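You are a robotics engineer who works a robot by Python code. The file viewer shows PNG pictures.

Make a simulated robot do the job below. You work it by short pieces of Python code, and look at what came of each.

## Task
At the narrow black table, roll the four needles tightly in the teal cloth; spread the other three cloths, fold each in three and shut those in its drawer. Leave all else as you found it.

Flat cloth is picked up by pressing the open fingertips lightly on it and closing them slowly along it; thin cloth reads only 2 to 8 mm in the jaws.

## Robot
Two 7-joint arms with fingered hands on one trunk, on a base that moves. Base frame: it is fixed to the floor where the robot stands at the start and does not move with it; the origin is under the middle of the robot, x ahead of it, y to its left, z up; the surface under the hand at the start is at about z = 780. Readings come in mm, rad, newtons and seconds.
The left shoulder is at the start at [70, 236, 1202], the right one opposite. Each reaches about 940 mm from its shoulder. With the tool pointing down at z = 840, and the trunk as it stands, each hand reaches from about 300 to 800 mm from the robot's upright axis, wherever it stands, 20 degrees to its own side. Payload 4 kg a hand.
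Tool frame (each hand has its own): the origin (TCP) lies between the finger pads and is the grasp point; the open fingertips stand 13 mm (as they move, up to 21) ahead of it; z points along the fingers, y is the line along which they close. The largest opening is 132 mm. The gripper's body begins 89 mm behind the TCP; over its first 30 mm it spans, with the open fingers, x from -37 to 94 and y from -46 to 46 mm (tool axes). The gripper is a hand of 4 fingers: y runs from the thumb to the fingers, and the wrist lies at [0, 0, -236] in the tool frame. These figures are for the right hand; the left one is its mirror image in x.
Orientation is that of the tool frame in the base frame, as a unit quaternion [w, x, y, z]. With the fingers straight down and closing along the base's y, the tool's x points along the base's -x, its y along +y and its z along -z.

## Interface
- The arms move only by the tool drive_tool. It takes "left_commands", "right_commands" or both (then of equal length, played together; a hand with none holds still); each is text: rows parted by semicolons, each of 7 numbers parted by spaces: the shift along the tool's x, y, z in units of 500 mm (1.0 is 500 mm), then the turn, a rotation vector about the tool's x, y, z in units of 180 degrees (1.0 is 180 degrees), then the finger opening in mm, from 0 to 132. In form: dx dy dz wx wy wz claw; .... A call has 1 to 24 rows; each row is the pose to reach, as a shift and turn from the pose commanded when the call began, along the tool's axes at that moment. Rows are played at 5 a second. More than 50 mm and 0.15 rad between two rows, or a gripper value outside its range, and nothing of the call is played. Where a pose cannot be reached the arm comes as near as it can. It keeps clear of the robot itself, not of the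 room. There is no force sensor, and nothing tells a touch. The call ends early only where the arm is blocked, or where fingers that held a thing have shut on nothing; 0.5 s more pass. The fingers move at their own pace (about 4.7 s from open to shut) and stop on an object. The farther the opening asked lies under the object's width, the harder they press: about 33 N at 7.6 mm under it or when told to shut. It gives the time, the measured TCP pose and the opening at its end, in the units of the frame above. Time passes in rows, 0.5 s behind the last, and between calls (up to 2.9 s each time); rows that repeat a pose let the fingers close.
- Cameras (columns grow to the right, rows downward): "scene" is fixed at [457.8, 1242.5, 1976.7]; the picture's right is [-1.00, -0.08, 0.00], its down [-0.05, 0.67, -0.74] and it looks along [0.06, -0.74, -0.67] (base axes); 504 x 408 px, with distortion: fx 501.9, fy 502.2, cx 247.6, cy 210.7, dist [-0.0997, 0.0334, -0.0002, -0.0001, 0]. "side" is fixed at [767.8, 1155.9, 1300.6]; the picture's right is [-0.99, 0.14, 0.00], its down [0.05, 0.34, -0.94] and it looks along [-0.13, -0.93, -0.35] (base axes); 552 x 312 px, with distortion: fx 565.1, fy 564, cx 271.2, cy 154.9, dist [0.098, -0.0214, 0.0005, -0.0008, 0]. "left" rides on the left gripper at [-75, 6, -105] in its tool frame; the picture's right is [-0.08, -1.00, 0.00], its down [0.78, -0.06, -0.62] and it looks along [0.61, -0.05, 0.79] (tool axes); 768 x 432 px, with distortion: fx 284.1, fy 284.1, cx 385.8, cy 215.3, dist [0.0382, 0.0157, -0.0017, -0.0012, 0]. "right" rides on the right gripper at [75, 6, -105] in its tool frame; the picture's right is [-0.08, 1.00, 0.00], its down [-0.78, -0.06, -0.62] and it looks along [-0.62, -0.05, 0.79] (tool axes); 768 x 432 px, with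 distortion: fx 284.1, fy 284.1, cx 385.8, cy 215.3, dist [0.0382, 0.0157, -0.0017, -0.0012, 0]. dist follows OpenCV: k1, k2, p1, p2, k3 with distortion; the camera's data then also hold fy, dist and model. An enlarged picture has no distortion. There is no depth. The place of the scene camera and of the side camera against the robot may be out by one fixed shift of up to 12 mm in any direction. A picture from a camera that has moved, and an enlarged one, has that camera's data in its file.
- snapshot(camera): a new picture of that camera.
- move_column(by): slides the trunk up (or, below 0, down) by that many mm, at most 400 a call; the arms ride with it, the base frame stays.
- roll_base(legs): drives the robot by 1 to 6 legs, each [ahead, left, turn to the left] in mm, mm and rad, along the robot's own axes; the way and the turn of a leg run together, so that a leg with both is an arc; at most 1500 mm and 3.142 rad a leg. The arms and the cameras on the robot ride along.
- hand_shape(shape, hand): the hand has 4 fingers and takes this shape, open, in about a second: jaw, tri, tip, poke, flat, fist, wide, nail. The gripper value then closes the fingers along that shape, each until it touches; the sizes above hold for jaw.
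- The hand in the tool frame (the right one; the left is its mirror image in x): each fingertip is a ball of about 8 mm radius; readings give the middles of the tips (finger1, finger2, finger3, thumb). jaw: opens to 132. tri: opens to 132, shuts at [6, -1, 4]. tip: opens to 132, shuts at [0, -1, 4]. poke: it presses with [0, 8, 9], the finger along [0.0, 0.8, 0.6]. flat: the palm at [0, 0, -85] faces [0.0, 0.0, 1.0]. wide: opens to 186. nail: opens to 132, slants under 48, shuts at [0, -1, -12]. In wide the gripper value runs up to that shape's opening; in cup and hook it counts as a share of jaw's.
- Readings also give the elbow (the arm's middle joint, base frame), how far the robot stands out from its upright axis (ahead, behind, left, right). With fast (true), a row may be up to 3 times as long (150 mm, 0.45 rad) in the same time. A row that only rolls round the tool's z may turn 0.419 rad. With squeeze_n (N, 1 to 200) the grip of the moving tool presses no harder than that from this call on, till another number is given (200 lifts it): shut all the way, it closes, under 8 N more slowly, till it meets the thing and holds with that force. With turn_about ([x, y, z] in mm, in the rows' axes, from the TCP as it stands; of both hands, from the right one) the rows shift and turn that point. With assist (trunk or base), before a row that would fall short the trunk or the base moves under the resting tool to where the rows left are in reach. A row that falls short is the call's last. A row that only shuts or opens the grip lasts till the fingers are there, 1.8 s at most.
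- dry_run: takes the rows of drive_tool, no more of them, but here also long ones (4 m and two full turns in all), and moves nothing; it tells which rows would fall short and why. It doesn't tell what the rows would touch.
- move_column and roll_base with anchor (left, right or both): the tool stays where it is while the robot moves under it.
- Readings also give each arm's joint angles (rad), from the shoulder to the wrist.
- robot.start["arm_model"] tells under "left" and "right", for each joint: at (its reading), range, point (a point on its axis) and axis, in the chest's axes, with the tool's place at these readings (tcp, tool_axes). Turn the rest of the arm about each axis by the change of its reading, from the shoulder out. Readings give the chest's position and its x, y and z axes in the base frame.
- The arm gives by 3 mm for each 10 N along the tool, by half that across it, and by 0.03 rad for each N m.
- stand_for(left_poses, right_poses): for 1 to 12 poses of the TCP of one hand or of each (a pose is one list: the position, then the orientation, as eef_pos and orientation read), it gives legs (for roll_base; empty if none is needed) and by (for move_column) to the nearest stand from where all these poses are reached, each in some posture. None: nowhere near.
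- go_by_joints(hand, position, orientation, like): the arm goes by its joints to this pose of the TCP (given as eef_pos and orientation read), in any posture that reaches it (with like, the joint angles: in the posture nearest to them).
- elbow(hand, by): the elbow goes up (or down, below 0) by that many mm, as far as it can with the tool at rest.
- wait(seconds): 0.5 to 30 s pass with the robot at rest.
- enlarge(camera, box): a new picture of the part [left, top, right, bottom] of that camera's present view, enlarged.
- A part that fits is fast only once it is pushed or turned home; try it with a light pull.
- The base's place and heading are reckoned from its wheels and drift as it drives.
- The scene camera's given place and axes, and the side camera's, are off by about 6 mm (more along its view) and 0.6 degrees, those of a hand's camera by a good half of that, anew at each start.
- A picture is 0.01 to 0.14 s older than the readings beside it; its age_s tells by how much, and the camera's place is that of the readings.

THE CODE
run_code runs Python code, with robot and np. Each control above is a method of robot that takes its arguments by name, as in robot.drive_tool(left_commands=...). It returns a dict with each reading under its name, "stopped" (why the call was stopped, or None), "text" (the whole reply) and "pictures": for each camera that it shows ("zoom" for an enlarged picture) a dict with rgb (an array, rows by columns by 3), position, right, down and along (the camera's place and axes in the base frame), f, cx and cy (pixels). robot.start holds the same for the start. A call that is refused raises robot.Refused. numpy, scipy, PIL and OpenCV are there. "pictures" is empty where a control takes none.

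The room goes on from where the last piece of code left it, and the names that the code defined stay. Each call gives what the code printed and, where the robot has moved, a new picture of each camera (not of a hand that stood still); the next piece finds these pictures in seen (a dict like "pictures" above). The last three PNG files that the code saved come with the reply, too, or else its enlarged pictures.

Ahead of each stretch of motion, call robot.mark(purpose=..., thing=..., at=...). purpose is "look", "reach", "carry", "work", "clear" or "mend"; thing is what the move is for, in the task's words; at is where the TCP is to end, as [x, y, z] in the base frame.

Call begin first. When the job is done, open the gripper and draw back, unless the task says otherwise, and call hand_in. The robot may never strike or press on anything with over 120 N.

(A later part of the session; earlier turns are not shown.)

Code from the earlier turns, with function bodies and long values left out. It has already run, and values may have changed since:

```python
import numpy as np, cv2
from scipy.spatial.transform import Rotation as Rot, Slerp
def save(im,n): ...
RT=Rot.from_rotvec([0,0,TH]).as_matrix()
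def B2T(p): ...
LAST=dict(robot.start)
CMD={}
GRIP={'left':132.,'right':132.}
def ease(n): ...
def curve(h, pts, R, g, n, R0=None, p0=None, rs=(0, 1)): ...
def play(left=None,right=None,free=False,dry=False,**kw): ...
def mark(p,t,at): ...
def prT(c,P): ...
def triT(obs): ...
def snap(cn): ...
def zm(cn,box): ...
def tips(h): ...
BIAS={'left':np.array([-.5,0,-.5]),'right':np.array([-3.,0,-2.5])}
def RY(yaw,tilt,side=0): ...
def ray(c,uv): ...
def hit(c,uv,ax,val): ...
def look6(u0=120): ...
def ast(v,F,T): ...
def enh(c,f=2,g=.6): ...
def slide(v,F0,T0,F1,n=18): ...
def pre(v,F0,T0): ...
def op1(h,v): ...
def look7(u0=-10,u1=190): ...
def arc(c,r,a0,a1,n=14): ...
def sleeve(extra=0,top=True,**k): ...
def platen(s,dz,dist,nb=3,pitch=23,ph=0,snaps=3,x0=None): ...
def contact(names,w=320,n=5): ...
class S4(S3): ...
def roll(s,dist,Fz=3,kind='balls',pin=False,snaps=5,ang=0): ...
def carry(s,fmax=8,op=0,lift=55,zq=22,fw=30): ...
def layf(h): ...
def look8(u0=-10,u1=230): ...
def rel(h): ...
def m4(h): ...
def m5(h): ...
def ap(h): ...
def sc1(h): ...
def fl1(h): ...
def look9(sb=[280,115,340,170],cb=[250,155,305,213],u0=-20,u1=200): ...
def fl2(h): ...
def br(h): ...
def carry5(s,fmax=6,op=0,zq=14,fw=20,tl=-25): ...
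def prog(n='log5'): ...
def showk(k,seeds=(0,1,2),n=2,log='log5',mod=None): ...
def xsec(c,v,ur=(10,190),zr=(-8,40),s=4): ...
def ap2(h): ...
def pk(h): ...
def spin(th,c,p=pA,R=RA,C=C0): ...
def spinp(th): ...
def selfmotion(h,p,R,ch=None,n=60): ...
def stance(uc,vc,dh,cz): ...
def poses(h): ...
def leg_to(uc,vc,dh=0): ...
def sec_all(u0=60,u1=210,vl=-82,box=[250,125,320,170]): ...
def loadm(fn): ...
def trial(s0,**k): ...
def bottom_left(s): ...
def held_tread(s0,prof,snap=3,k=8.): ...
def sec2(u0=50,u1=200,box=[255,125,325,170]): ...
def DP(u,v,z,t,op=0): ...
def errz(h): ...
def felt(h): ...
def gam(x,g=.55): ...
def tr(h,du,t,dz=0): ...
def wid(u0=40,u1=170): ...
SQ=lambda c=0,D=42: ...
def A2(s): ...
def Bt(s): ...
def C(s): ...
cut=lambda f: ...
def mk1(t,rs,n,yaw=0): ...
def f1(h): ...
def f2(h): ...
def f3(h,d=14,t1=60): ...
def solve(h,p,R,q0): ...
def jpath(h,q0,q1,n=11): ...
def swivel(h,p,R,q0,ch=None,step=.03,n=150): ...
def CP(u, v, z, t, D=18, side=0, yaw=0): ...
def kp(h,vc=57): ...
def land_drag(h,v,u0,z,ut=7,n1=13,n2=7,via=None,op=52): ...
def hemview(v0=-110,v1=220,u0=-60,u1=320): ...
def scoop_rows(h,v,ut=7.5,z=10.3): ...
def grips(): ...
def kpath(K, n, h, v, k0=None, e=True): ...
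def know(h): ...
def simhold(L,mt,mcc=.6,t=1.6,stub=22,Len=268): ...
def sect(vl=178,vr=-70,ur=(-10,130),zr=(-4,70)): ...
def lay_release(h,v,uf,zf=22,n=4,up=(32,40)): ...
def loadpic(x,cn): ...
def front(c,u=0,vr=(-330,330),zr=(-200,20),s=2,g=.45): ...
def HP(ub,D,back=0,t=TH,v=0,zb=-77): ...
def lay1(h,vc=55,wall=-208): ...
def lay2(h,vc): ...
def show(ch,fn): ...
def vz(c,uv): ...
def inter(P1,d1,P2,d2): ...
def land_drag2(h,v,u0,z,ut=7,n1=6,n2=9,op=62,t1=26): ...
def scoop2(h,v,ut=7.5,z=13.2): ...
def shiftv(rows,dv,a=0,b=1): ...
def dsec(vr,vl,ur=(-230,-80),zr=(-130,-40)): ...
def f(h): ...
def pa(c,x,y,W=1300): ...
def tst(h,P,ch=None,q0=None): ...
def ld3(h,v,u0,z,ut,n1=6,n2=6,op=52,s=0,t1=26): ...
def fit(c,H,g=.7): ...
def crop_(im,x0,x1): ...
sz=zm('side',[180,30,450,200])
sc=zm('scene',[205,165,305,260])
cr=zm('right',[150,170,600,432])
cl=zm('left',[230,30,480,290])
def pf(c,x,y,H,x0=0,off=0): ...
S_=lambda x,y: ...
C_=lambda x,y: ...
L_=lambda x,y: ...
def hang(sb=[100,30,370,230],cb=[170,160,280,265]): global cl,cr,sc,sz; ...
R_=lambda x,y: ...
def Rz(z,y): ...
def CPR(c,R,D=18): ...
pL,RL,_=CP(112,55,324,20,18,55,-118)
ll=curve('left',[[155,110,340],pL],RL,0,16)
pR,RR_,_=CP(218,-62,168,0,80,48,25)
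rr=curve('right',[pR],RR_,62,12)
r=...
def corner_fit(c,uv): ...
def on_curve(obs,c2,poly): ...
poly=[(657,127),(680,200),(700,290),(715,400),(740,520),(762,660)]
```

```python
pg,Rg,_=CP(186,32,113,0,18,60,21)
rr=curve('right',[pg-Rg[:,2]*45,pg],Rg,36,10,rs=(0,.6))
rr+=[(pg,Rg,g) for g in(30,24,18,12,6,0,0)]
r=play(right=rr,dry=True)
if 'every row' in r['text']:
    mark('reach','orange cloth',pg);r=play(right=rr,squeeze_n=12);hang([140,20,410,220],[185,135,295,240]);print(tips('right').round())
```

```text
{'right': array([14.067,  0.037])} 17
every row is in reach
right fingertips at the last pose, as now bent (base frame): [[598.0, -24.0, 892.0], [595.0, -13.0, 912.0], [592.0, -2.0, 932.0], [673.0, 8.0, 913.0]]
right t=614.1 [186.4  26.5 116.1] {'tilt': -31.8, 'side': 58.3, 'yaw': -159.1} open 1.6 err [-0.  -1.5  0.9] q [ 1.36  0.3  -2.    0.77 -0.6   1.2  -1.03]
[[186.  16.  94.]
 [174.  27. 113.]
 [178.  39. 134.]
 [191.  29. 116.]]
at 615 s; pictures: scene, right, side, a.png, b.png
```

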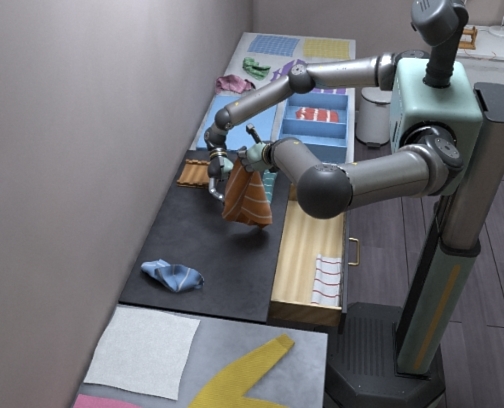

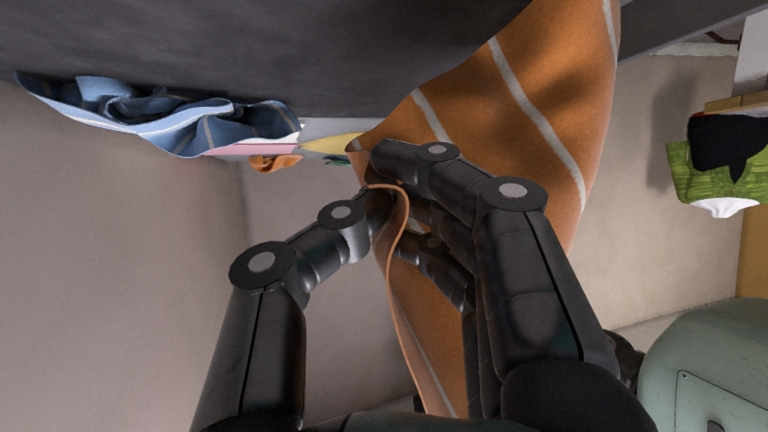

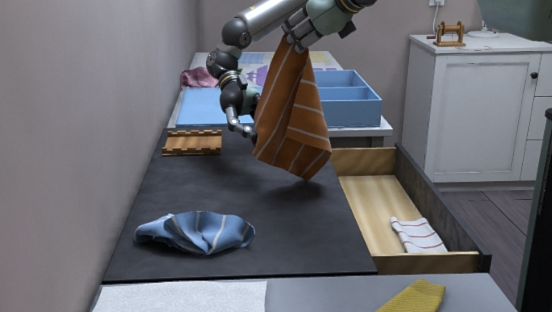

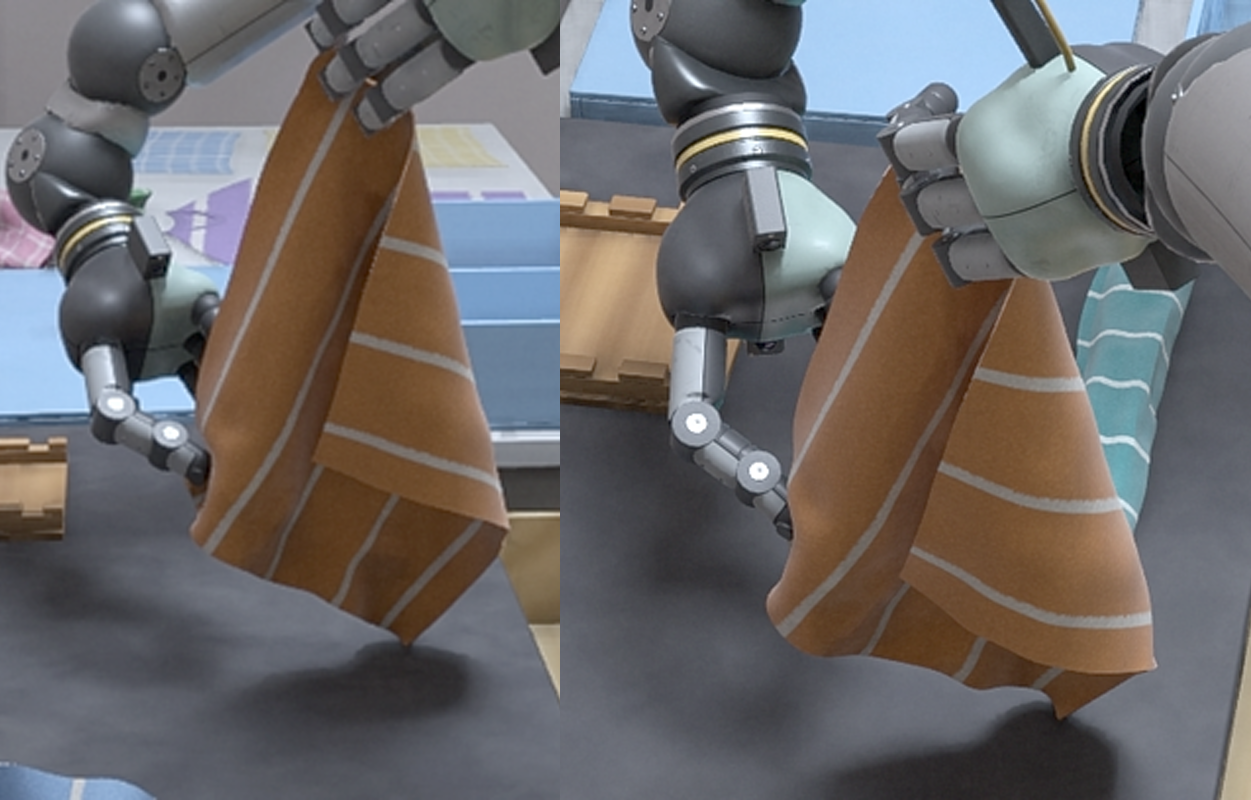

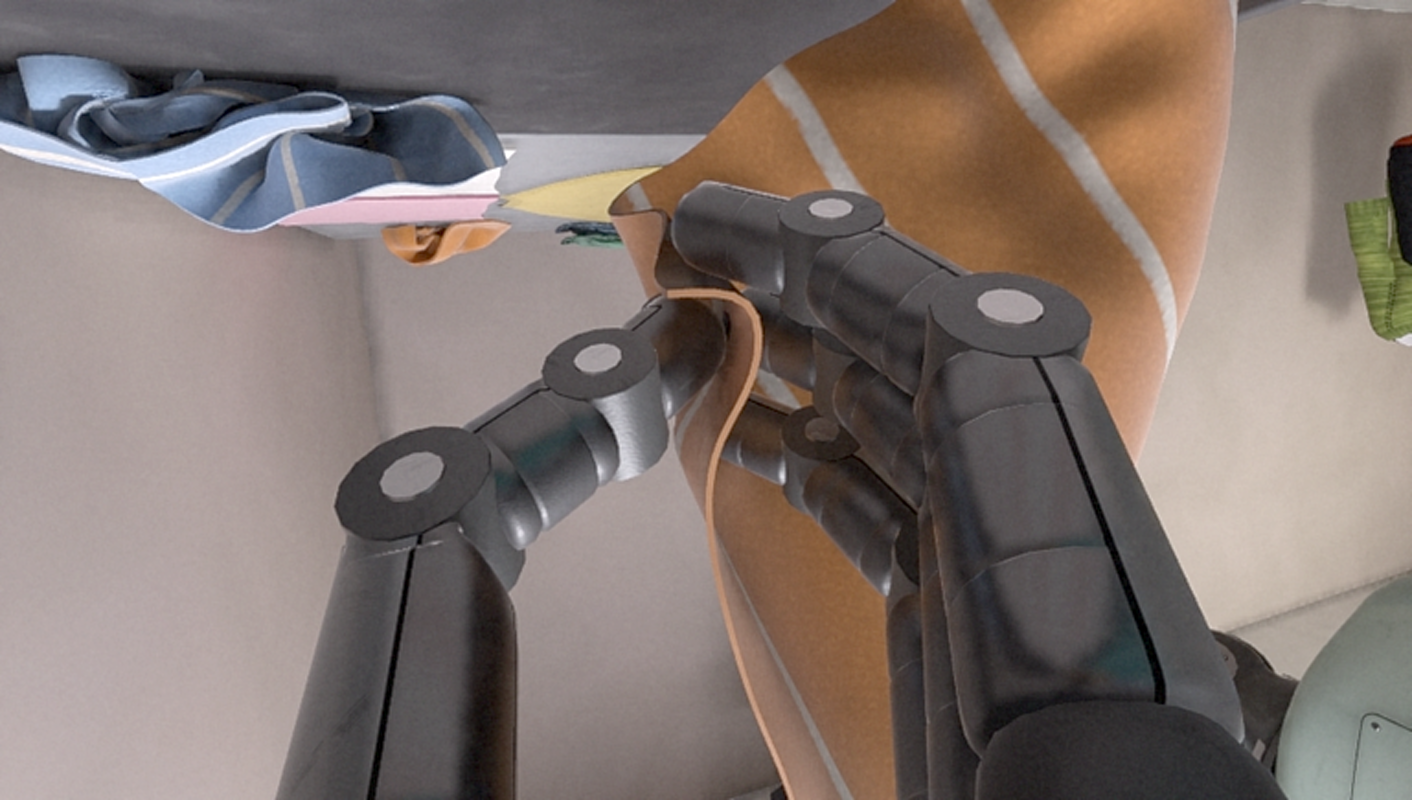

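```python
def cen(h): p,R=CMD[h];return p+R@np.array([0,-1,4.5])
def two_hand(cL,cR,RL,RR,n,dip=.92,via=None):
    a0,b0=cen('left'),cen('right');m0=(a0+b0)/2;m1=(np.array(cL)+cR)/2;d0=a0-b0;d1=np.array(cL,float)-cR
    l0,l1=np.linalg.norm(d0),np.linalg.norm(d1);ax=np.cross(d0,d1);an=np.arccos(np.clip(d0@d1/l0/l1,-1,1));ax=ax/max(np.linalg.norm(ax),1e-9)
    out={'left':[],'right':[]}
    for s in ease(n):
        d=Rot.from_rotvec(ax*an*s).apply(d0/l0)*(l0+(l1-l0)*s)*(1-(1-dip)*np.sin(np.pi*s));m=m0+(m1-m0)*s+(0 if via is None else np.array(via)*np.sin(np.pi*s))
        for h,R1,sg in(('left',RL,1),('right',RR,-1)):
            R0=CMD[h][1];R=R0@Rot.from_rotvec(Rot.from_matrix(R0.T@R1).as_rotvec()*s).as_matrix();out[h].append(CPR(m+sg*d/2,R))
    return out
o=two_hand((215,180,285),(215,-40,285),RY(0,20,-5),RY(0,20,8),24)
r=play(**o,dry=True)
tst('left',o['left'][2::3],q0=LAST['left_joint angles']);tst('right',o['right'][2::3],q0=LAST['right_joint angles'])
```

```text
{'left': array([8.593, 0.115]), 'right': array([9.911, 0.057])} 24
every row is in reach
left fingertips at the last pose, as now bent (base frame): [[674.0, 166.0, 1082.0], [664.0, 143.0, 1076.0], [669.0, 120.0, 1085.0], [678.0, 143.0, 1085.0]]
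right fingertips at the last pose, as now bent (base frame): [[651.0, -100.0, 1083.0], [645.0, -75.0, 1079.0], [656.0, -54.0, 1088.0], [660.0, -78.0, 1088.0]]
left [0.2, 0.2, 0.23, 0.3, 0.32, 0.3, 0.29, 0.28] [ 1.95  0.53 -1.9   1.72 -1.19  0.01 -0.36]
right [0.59, 0.53, 0.5, 0.46, 0.42, 0.38, 0.33, 0.3] [ 1.92  0.51 -1.86  1.71 -1.16  0.01 -0.33]
at 615 s; pictures: scene, side
```

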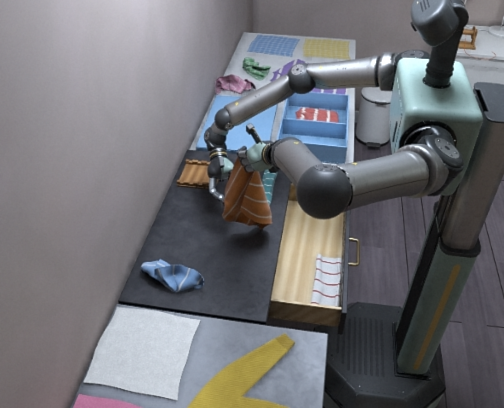

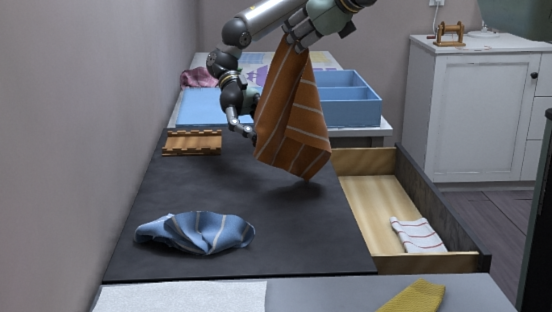

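```python
mark('work','orange cloth',[215,180,288]);r=play(**o)
def hang2(sb=[120,30,390,230],cb=[150,130,290,270]):
    global sz,sc,cr,cl
    sz=zm('side',sb);sc=zm('scene',cb);cr=zm('right',[200,0,600,400]);cl=zm('left',[180,0,580,400])
    save(np.hstack([crop_(fit(sz,700),.3,.7),crop_(fit(sc,700),.1,.9)]),'a.png');save(np.hstack([crop_(fit(cl,700),.22,.78),crop_(fit(cr,700),.22,.78)]),'b.png')
hang2()
```

```text
left t=620.3 [212.1 179.4 289.3] {'tilt': 19.9, 'side': -5.1, 'yaw': -178.1} open 0.0 err [-0.5 -1.   0.4] q [ 1.99  0.52 -1.96  1.72 -1.13  0.04 -0.34]
right t=620.3 [211.5 -42.4 290.3] {'tilt': 20.3, 'side': 7.9, 'yaw': 177.0} open 0.0 err [-1.  -1.8  1.5] q [ 1.9   0.51 -1.82  1.7  -1.19 -0.01 -0.35]
at 621 s; pictures: scene, right, left, side, a.png, b.png
```

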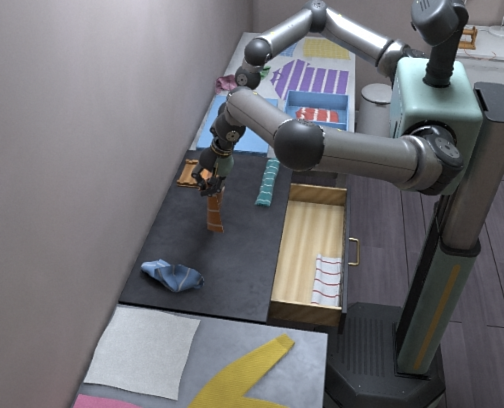

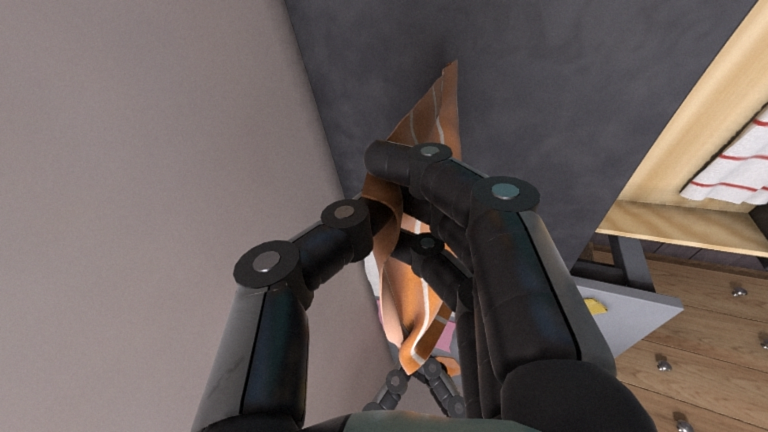

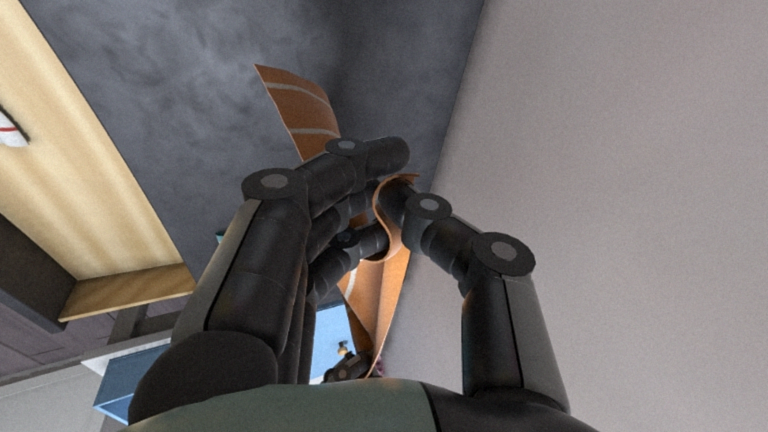

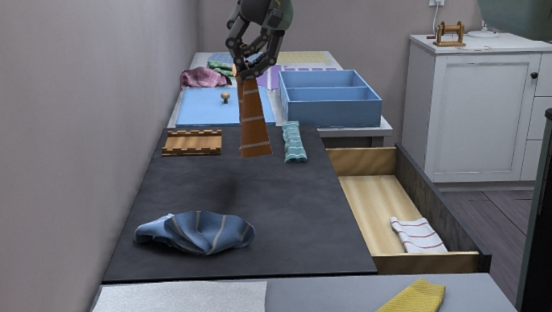

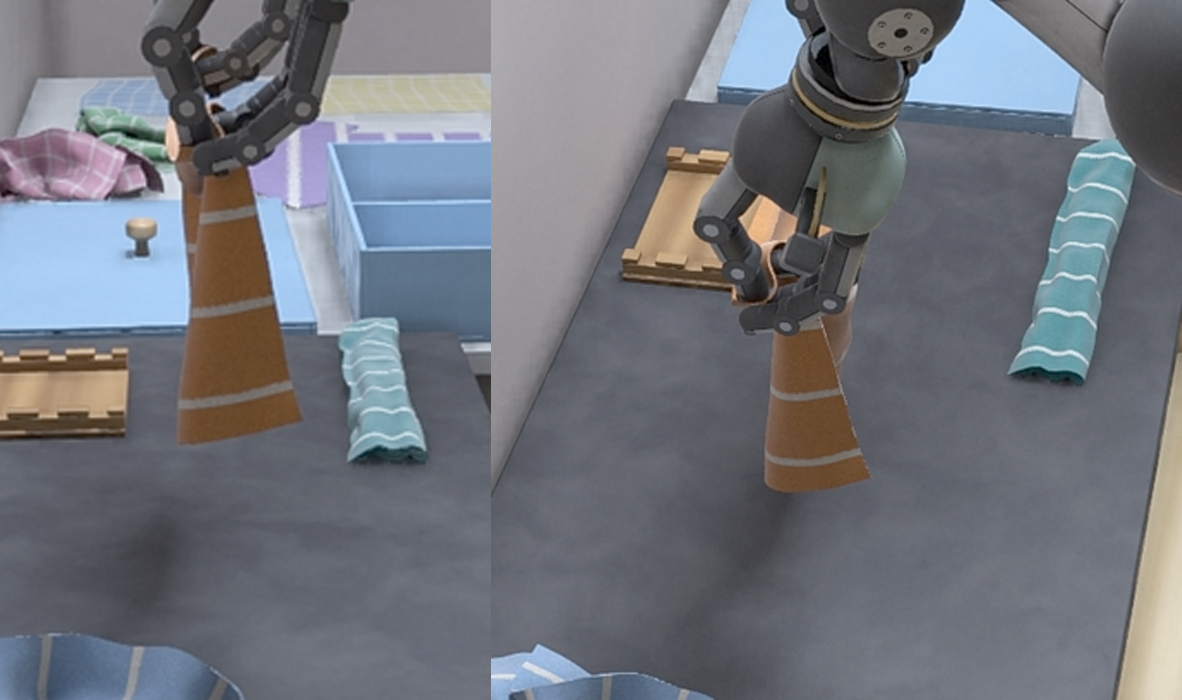

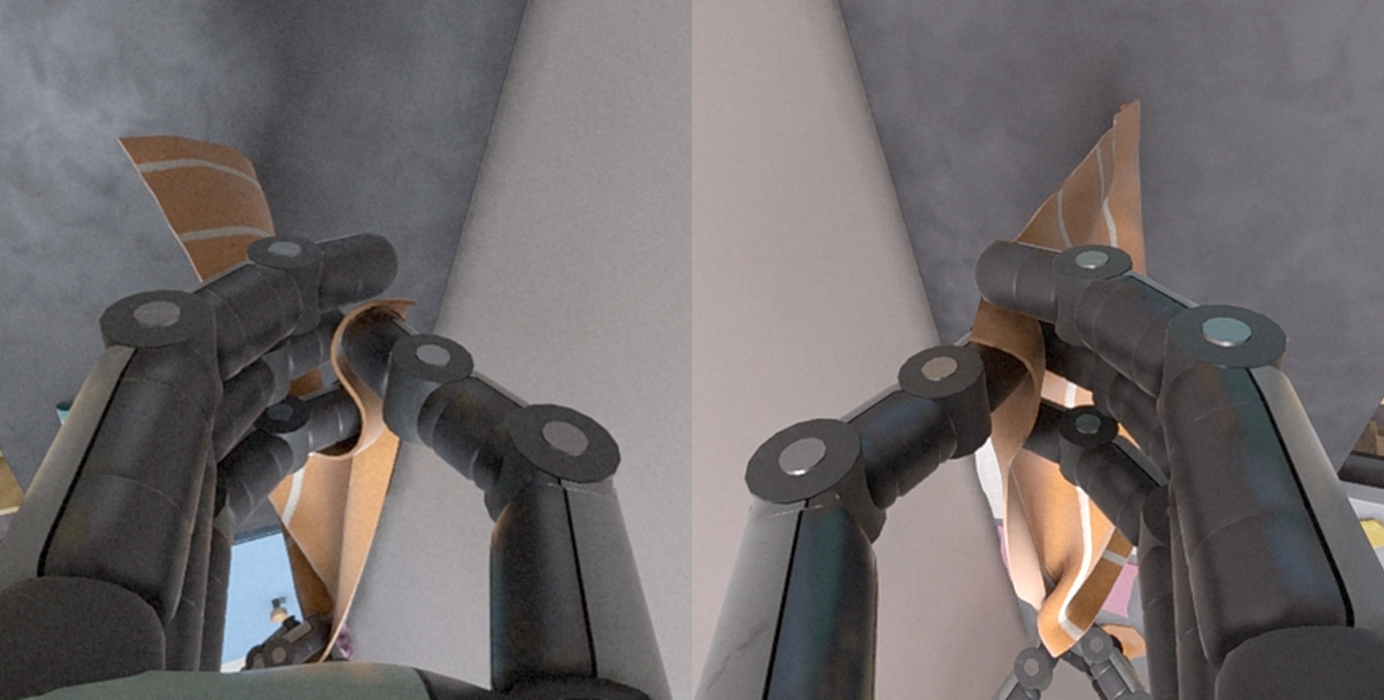

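```python
hang2()
S7=lambda x,y:pf(sz,x,y,700,.3);C7=lambda x,y:pf(sc,x,y,700,.1,491);L7=lambda x,y:pf(cl,x,y,700,.22);R7=lambda x,y:pf(cr,x,y,700,.22,692)
```

```text
at 623 s; pictures: a.png, b.png
```

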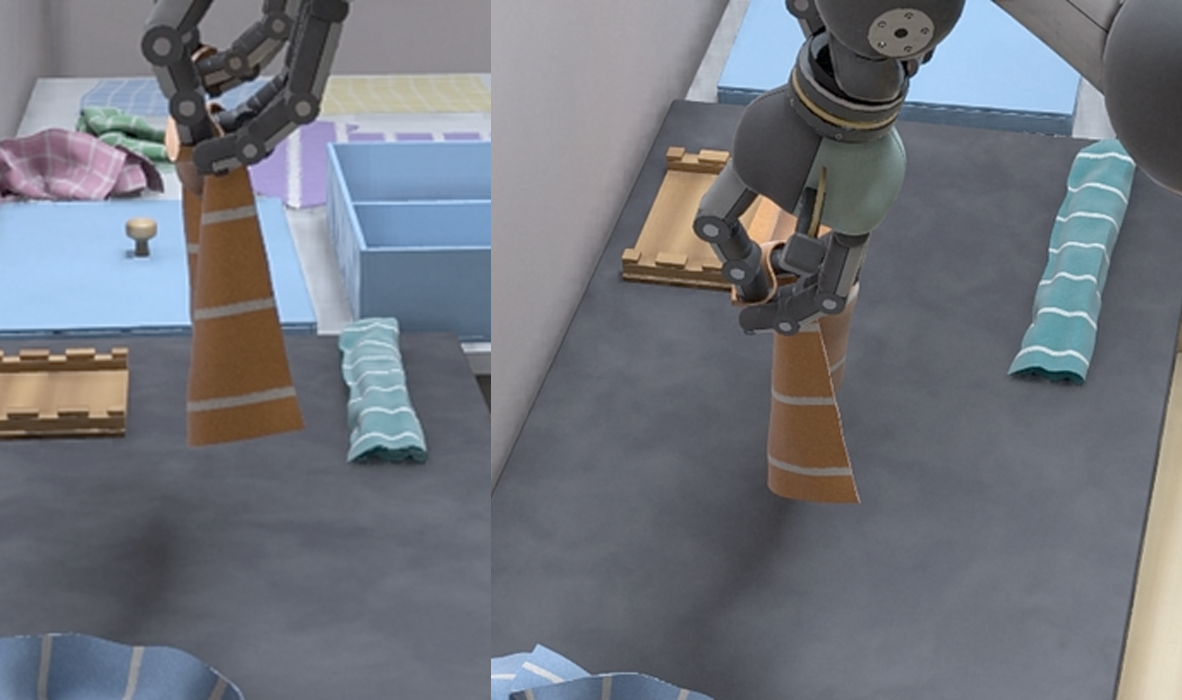

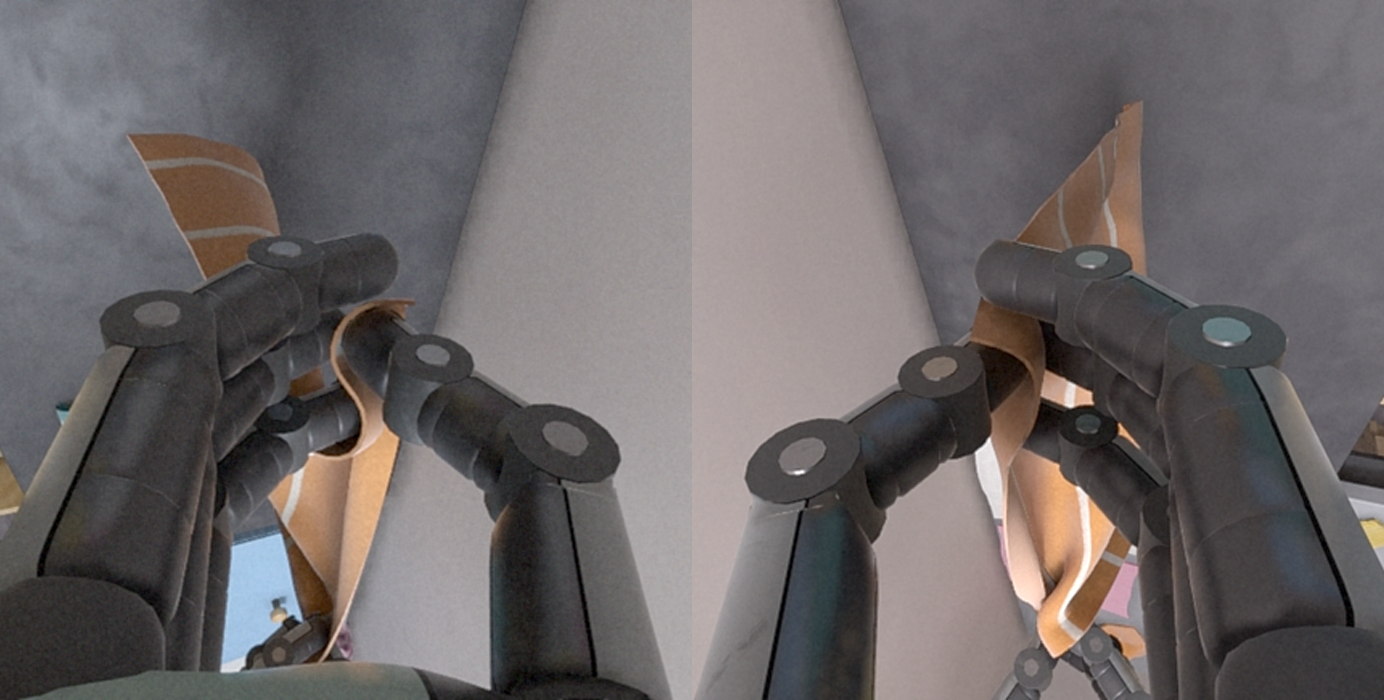

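```python
print('K2',triT([S7(304,429),C7(859,502),L7(128,135)]),'bend',triT([S7(188,445),C7(769,486)]),'s5',triT([S7(296,393),C7(850,472),L7(147,165)]),'s4',triT([S7(273,305),C7(835,402),L7(188,237)]))
print(hit(*R7(1142,101),2,55),hit(*R7(1142,101),1,-60),hit(*R7(1142,101),1,-40))
```

```text
K2 (array([164.3, 181.1, 129.5]), [1.2, 0.3, 1.5]) bend (array([226.4, 159.8, 113.4]), [0.3, 0.3]) s5 (array([169.6, 175.8, 148.7]), [2.4, 0.4, 2.0]) s4 (array([180.1, 166.5, 195.9]), [1.0, 0.9, 1.9])
[219.  -22.1  55. ] [202.5 -60.  166.5] [211.2 -40.  107.7]
at 623 s; pictures: none, as the robot has not moved
```

```python
o=two_hand((325,178,268),(335,-47,268),RY(-10,66,-5),RY(0,35,8),14,dip=1)
r=play(**o,dry=True)
tst('left',o['left'][1::3],q0=LAST['left_joint angles'])
if 'every row' in r['text']:
    mark('work','orange cloth',[325,178,270]);r=play(**o);hang2([50,30,320,230],[120,130,260,270])
```

```text
{'left': array([9.777, 0.072]), 'right': array([10.725,  0.023])} 14
every row is in reach
left fingertips at the last pose, as now bent (base frame): [[786.0, 154.0, 1064.0], [780.0, 131.0, 1055.0], [775.0, 110.0, 1067.0], [782.0, 132.0, 1071.0]]
right fingertips at the last pose, as now bent (base frame): [[772.0, -117.0, 1065.0], [767.0, -92.0, 1058.0], [776.0, -72.0, 1072.0], [777.0, -95.0, 1071.0]]
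left [0.31, 0.35, 0.48, 0.66, 0.69] [ 1.14  0.78 -1.38  1.83 -0.23 -0.85 -1.5 ]
left t=626.2 [320.  178.2 269. ] {'tilt': 65.5, 'side': -25.7, 'yaw': -179.3} open 0.0 err [-0.6 -0.7  0.1] q [ 1.75  0.67 -2.17  1.83 -0.12 -0.79 -0.98]
right t=626.2 [330.7 -48.1 272.1] {'tilt': 35.3, 'side': 8.0, 'yaw': 174.5} open 0.0 err [-0.9 -0.7  1. ] q [ 1.81  0.44 -1.91  1.44 -0.93 -0.21 -0.53]
at 627 s; pictures: scene, right, left, side, a.png, b.png
```

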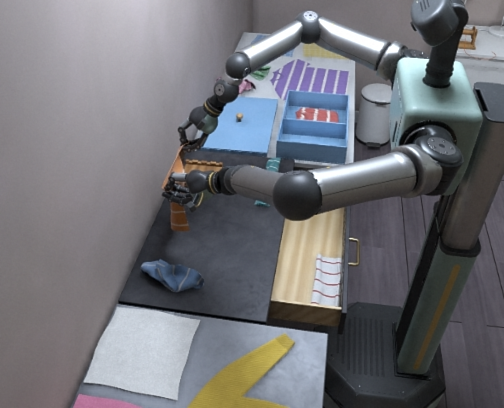

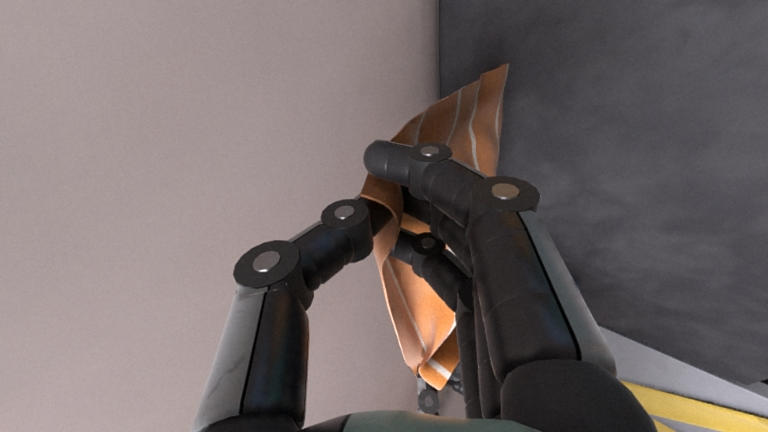

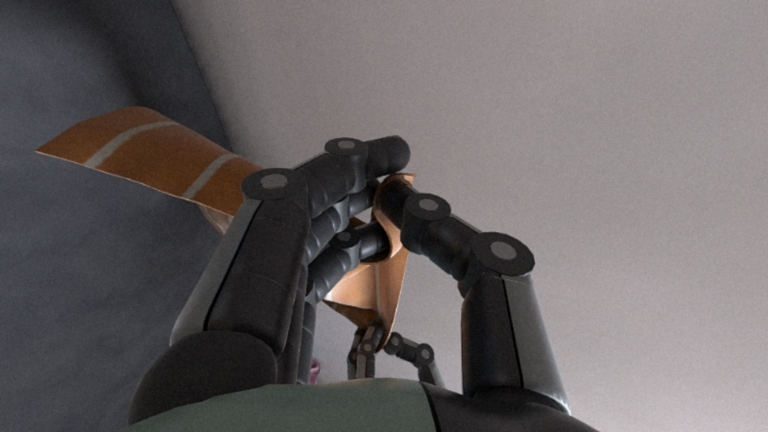

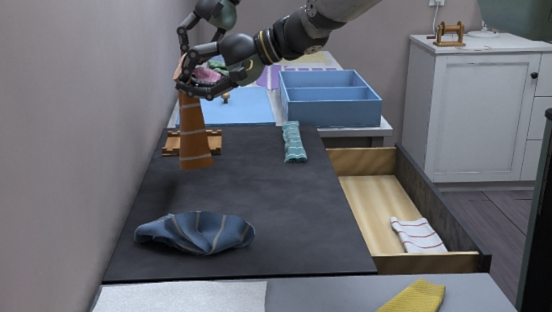

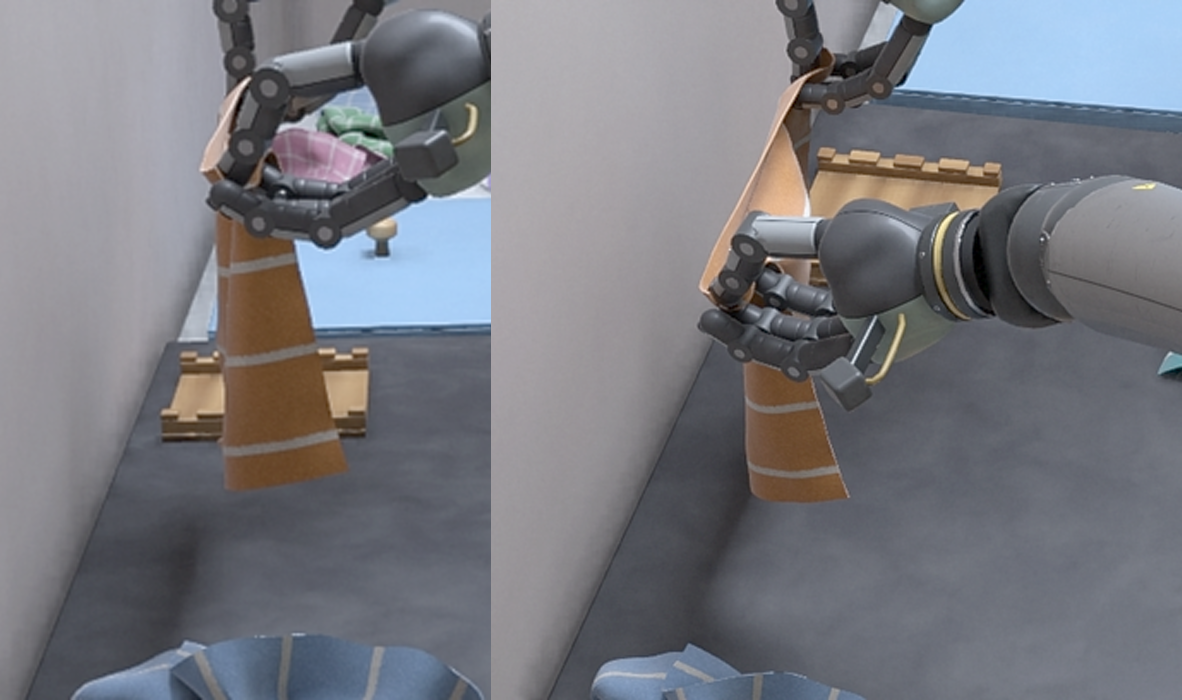

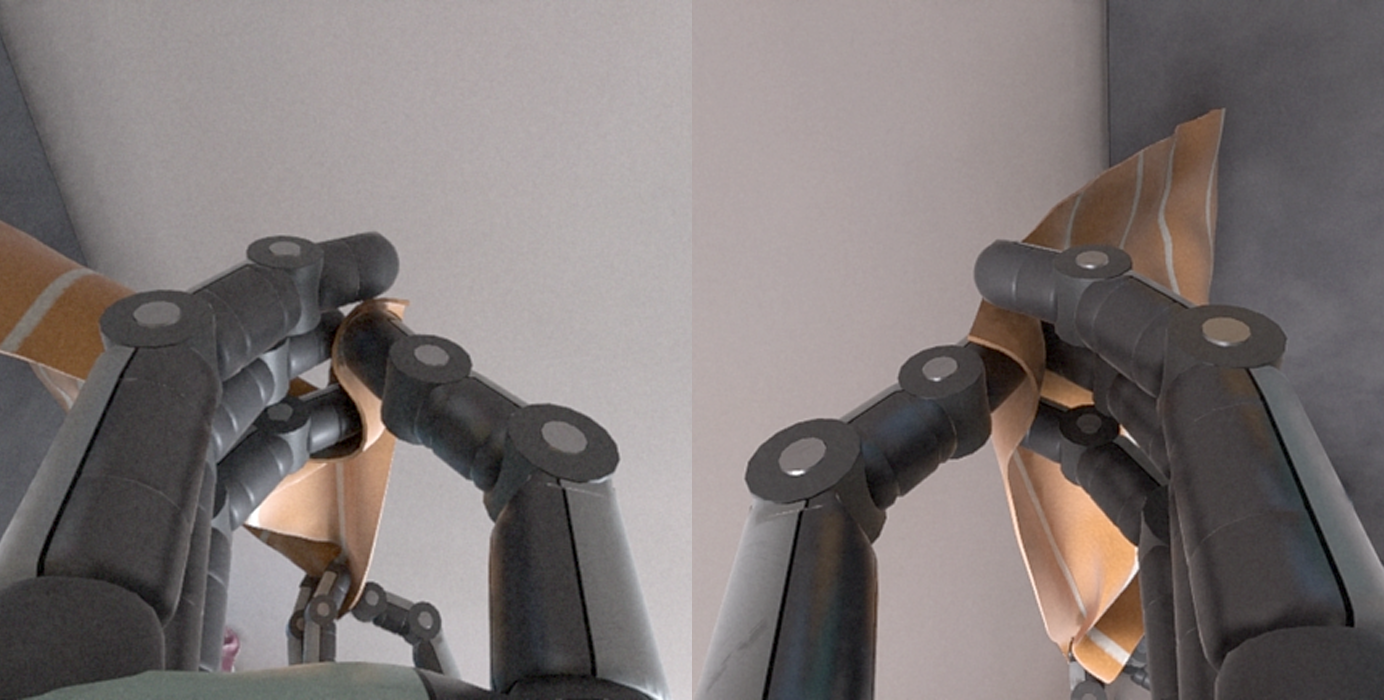

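```python
import inspect
print(CMD,GRIP,BIAS)
print(tips('left'),tips('right'))
hang2()
```

```text
{'left': (array([320.565, 178.863, 268.913]), array([[-0.173, -0.414,  0.894],
       [-0.981, -0.008, -0.194],
       [ 0.087, -0.91 , -0.405]])), 'right': (array([331.6  , -47.433, 271.082]), array([[-0.   , -0.819,  0.574],
       [-0.99 ,  0.08 ,  0.114],
       [-0.139, -0.568, -0.811]]))} {'left': 0, 'right': 0} {'left': array([-2. ,  0. , -0.5]), 'right': array([-4.5,  0. , -2.5])}
[[326.404 200.528 267.239]
 [323.359 176.862 257.442]
 [318.014 155.665 269.909]
 [324.891 177.886 274.551]] [[332.04  -70.88  265.997]
 [324.647 -45.823 259.367]
 [331.053 -24.774 272.772]
 [335.683 -47.617 272.954]]
at 628 s; pictures: a.png, b.png
```

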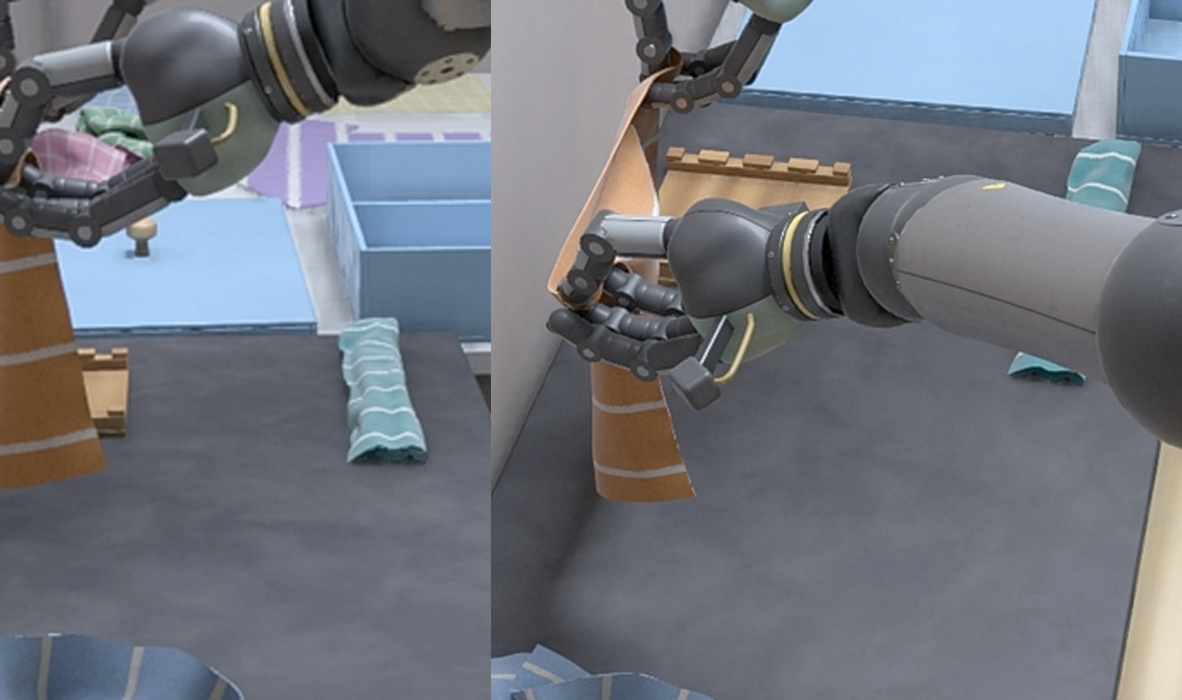

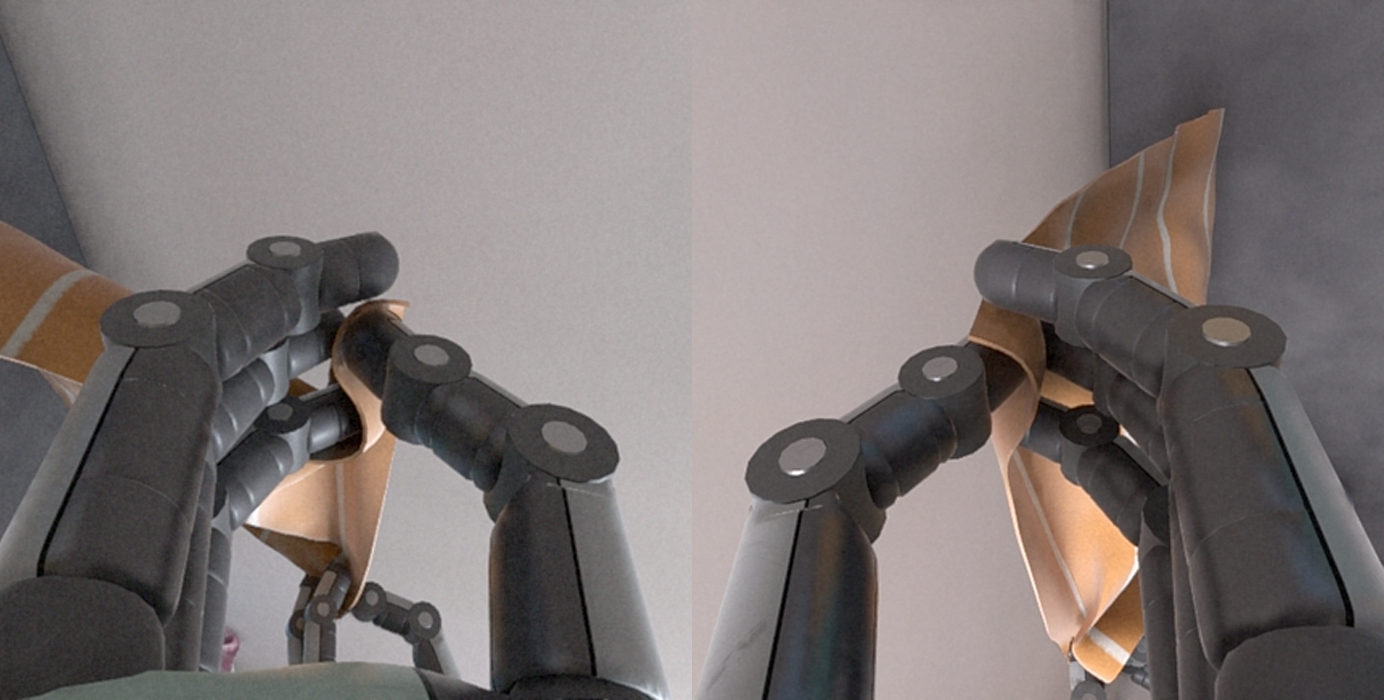

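```python
import dis
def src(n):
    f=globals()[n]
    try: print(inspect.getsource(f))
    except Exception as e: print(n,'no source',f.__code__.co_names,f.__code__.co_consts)
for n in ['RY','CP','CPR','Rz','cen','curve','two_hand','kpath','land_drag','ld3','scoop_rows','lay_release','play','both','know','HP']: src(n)
a=snap('scene'); b=snap('side')
save(fit(a,816),'a.png'); save(fit(b,624),'b.png')
```

```text
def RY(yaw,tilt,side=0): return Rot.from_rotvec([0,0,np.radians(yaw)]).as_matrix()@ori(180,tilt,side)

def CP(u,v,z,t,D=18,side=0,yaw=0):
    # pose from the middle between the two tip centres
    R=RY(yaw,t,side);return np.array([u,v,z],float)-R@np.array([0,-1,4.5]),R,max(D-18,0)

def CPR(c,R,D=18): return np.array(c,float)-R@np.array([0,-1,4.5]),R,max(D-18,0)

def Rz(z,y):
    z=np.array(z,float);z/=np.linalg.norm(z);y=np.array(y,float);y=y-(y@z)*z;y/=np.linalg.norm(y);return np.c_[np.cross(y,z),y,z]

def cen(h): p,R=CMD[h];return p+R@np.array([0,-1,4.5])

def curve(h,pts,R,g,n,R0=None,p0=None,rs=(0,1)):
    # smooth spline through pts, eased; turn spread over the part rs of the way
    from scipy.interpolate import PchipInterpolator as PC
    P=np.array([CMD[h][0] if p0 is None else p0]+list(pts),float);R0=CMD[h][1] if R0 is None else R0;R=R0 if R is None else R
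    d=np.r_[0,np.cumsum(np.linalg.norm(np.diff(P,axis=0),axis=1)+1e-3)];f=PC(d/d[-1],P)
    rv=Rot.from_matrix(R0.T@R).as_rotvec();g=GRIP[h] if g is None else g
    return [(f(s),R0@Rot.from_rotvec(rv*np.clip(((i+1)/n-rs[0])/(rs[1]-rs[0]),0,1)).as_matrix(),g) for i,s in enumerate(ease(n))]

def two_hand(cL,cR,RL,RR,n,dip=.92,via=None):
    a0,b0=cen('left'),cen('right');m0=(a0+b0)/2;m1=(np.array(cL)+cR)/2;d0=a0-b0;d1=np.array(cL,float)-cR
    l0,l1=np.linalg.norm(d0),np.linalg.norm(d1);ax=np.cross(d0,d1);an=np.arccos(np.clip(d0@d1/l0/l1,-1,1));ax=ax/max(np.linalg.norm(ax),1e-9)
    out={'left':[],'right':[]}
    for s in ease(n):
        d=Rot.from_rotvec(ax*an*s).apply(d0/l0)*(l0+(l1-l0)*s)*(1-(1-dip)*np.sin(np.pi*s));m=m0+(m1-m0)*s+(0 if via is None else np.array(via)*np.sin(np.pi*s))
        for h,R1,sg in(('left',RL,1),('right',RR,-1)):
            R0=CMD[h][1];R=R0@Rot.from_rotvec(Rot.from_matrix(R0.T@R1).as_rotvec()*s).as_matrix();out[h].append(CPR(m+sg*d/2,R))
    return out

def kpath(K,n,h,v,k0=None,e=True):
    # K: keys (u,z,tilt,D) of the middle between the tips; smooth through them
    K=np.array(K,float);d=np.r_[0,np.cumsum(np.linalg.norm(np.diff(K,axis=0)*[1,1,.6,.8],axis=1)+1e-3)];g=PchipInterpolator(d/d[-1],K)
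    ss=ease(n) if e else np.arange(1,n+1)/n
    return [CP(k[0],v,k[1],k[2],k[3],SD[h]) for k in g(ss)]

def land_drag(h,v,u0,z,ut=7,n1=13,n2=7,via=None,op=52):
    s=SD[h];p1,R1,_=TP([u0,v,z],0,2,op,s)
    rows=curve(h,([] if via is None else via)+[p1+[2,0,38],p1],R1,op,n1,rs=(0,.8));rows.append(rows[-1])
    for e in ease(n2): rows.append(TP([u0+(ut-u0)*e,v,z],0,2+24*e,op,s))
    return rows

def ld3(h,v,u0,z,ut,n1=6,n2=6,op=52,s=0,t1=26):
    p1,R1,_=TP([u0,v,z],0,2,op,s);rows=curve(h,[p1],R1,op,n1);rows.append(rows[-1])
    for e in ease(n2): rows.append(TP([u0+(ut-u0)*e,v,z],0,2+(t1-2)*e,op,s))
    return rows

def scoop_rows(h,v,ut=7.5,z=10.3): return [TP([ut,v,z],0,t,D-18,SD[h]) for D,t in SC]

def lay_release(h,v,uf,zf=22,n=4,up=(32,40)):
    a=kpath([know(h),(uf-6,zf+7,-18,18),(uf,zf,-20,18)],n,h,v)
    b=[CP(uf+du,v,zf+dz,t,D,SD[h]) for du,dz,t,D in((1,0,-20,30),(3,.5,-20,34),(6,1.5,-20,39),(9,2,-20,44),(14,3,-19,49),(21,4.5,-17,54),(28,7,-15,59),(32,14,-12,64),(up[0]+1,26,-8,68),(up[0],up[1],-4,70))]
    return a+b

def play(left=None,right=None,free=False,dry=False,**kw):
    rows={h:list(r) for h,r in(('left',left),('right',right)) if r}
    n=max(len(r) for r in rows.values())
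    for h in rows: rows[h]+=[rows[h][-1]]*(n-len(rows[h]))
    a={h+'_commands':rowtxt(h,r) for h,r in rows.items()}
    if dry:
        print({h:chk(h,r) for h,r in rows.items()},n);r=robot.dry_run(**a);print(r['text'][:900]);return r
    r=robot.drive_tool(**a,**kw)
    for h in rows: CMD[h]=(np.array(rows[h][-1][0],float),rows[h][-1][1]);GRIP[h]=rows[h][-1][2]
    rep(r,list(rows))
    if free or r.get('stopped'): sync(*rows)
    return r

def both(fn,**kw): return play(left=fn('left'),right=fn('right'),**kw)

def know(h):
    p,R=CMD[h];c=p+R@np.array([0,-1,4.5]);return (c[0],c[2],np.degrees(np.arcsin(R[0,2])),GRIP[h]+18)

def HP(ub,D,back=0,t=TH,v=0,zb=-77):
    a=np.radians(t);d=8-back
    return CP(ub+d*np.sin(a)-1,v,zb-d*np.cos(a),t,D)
at 628 s; pictures: a.png, b.png
```

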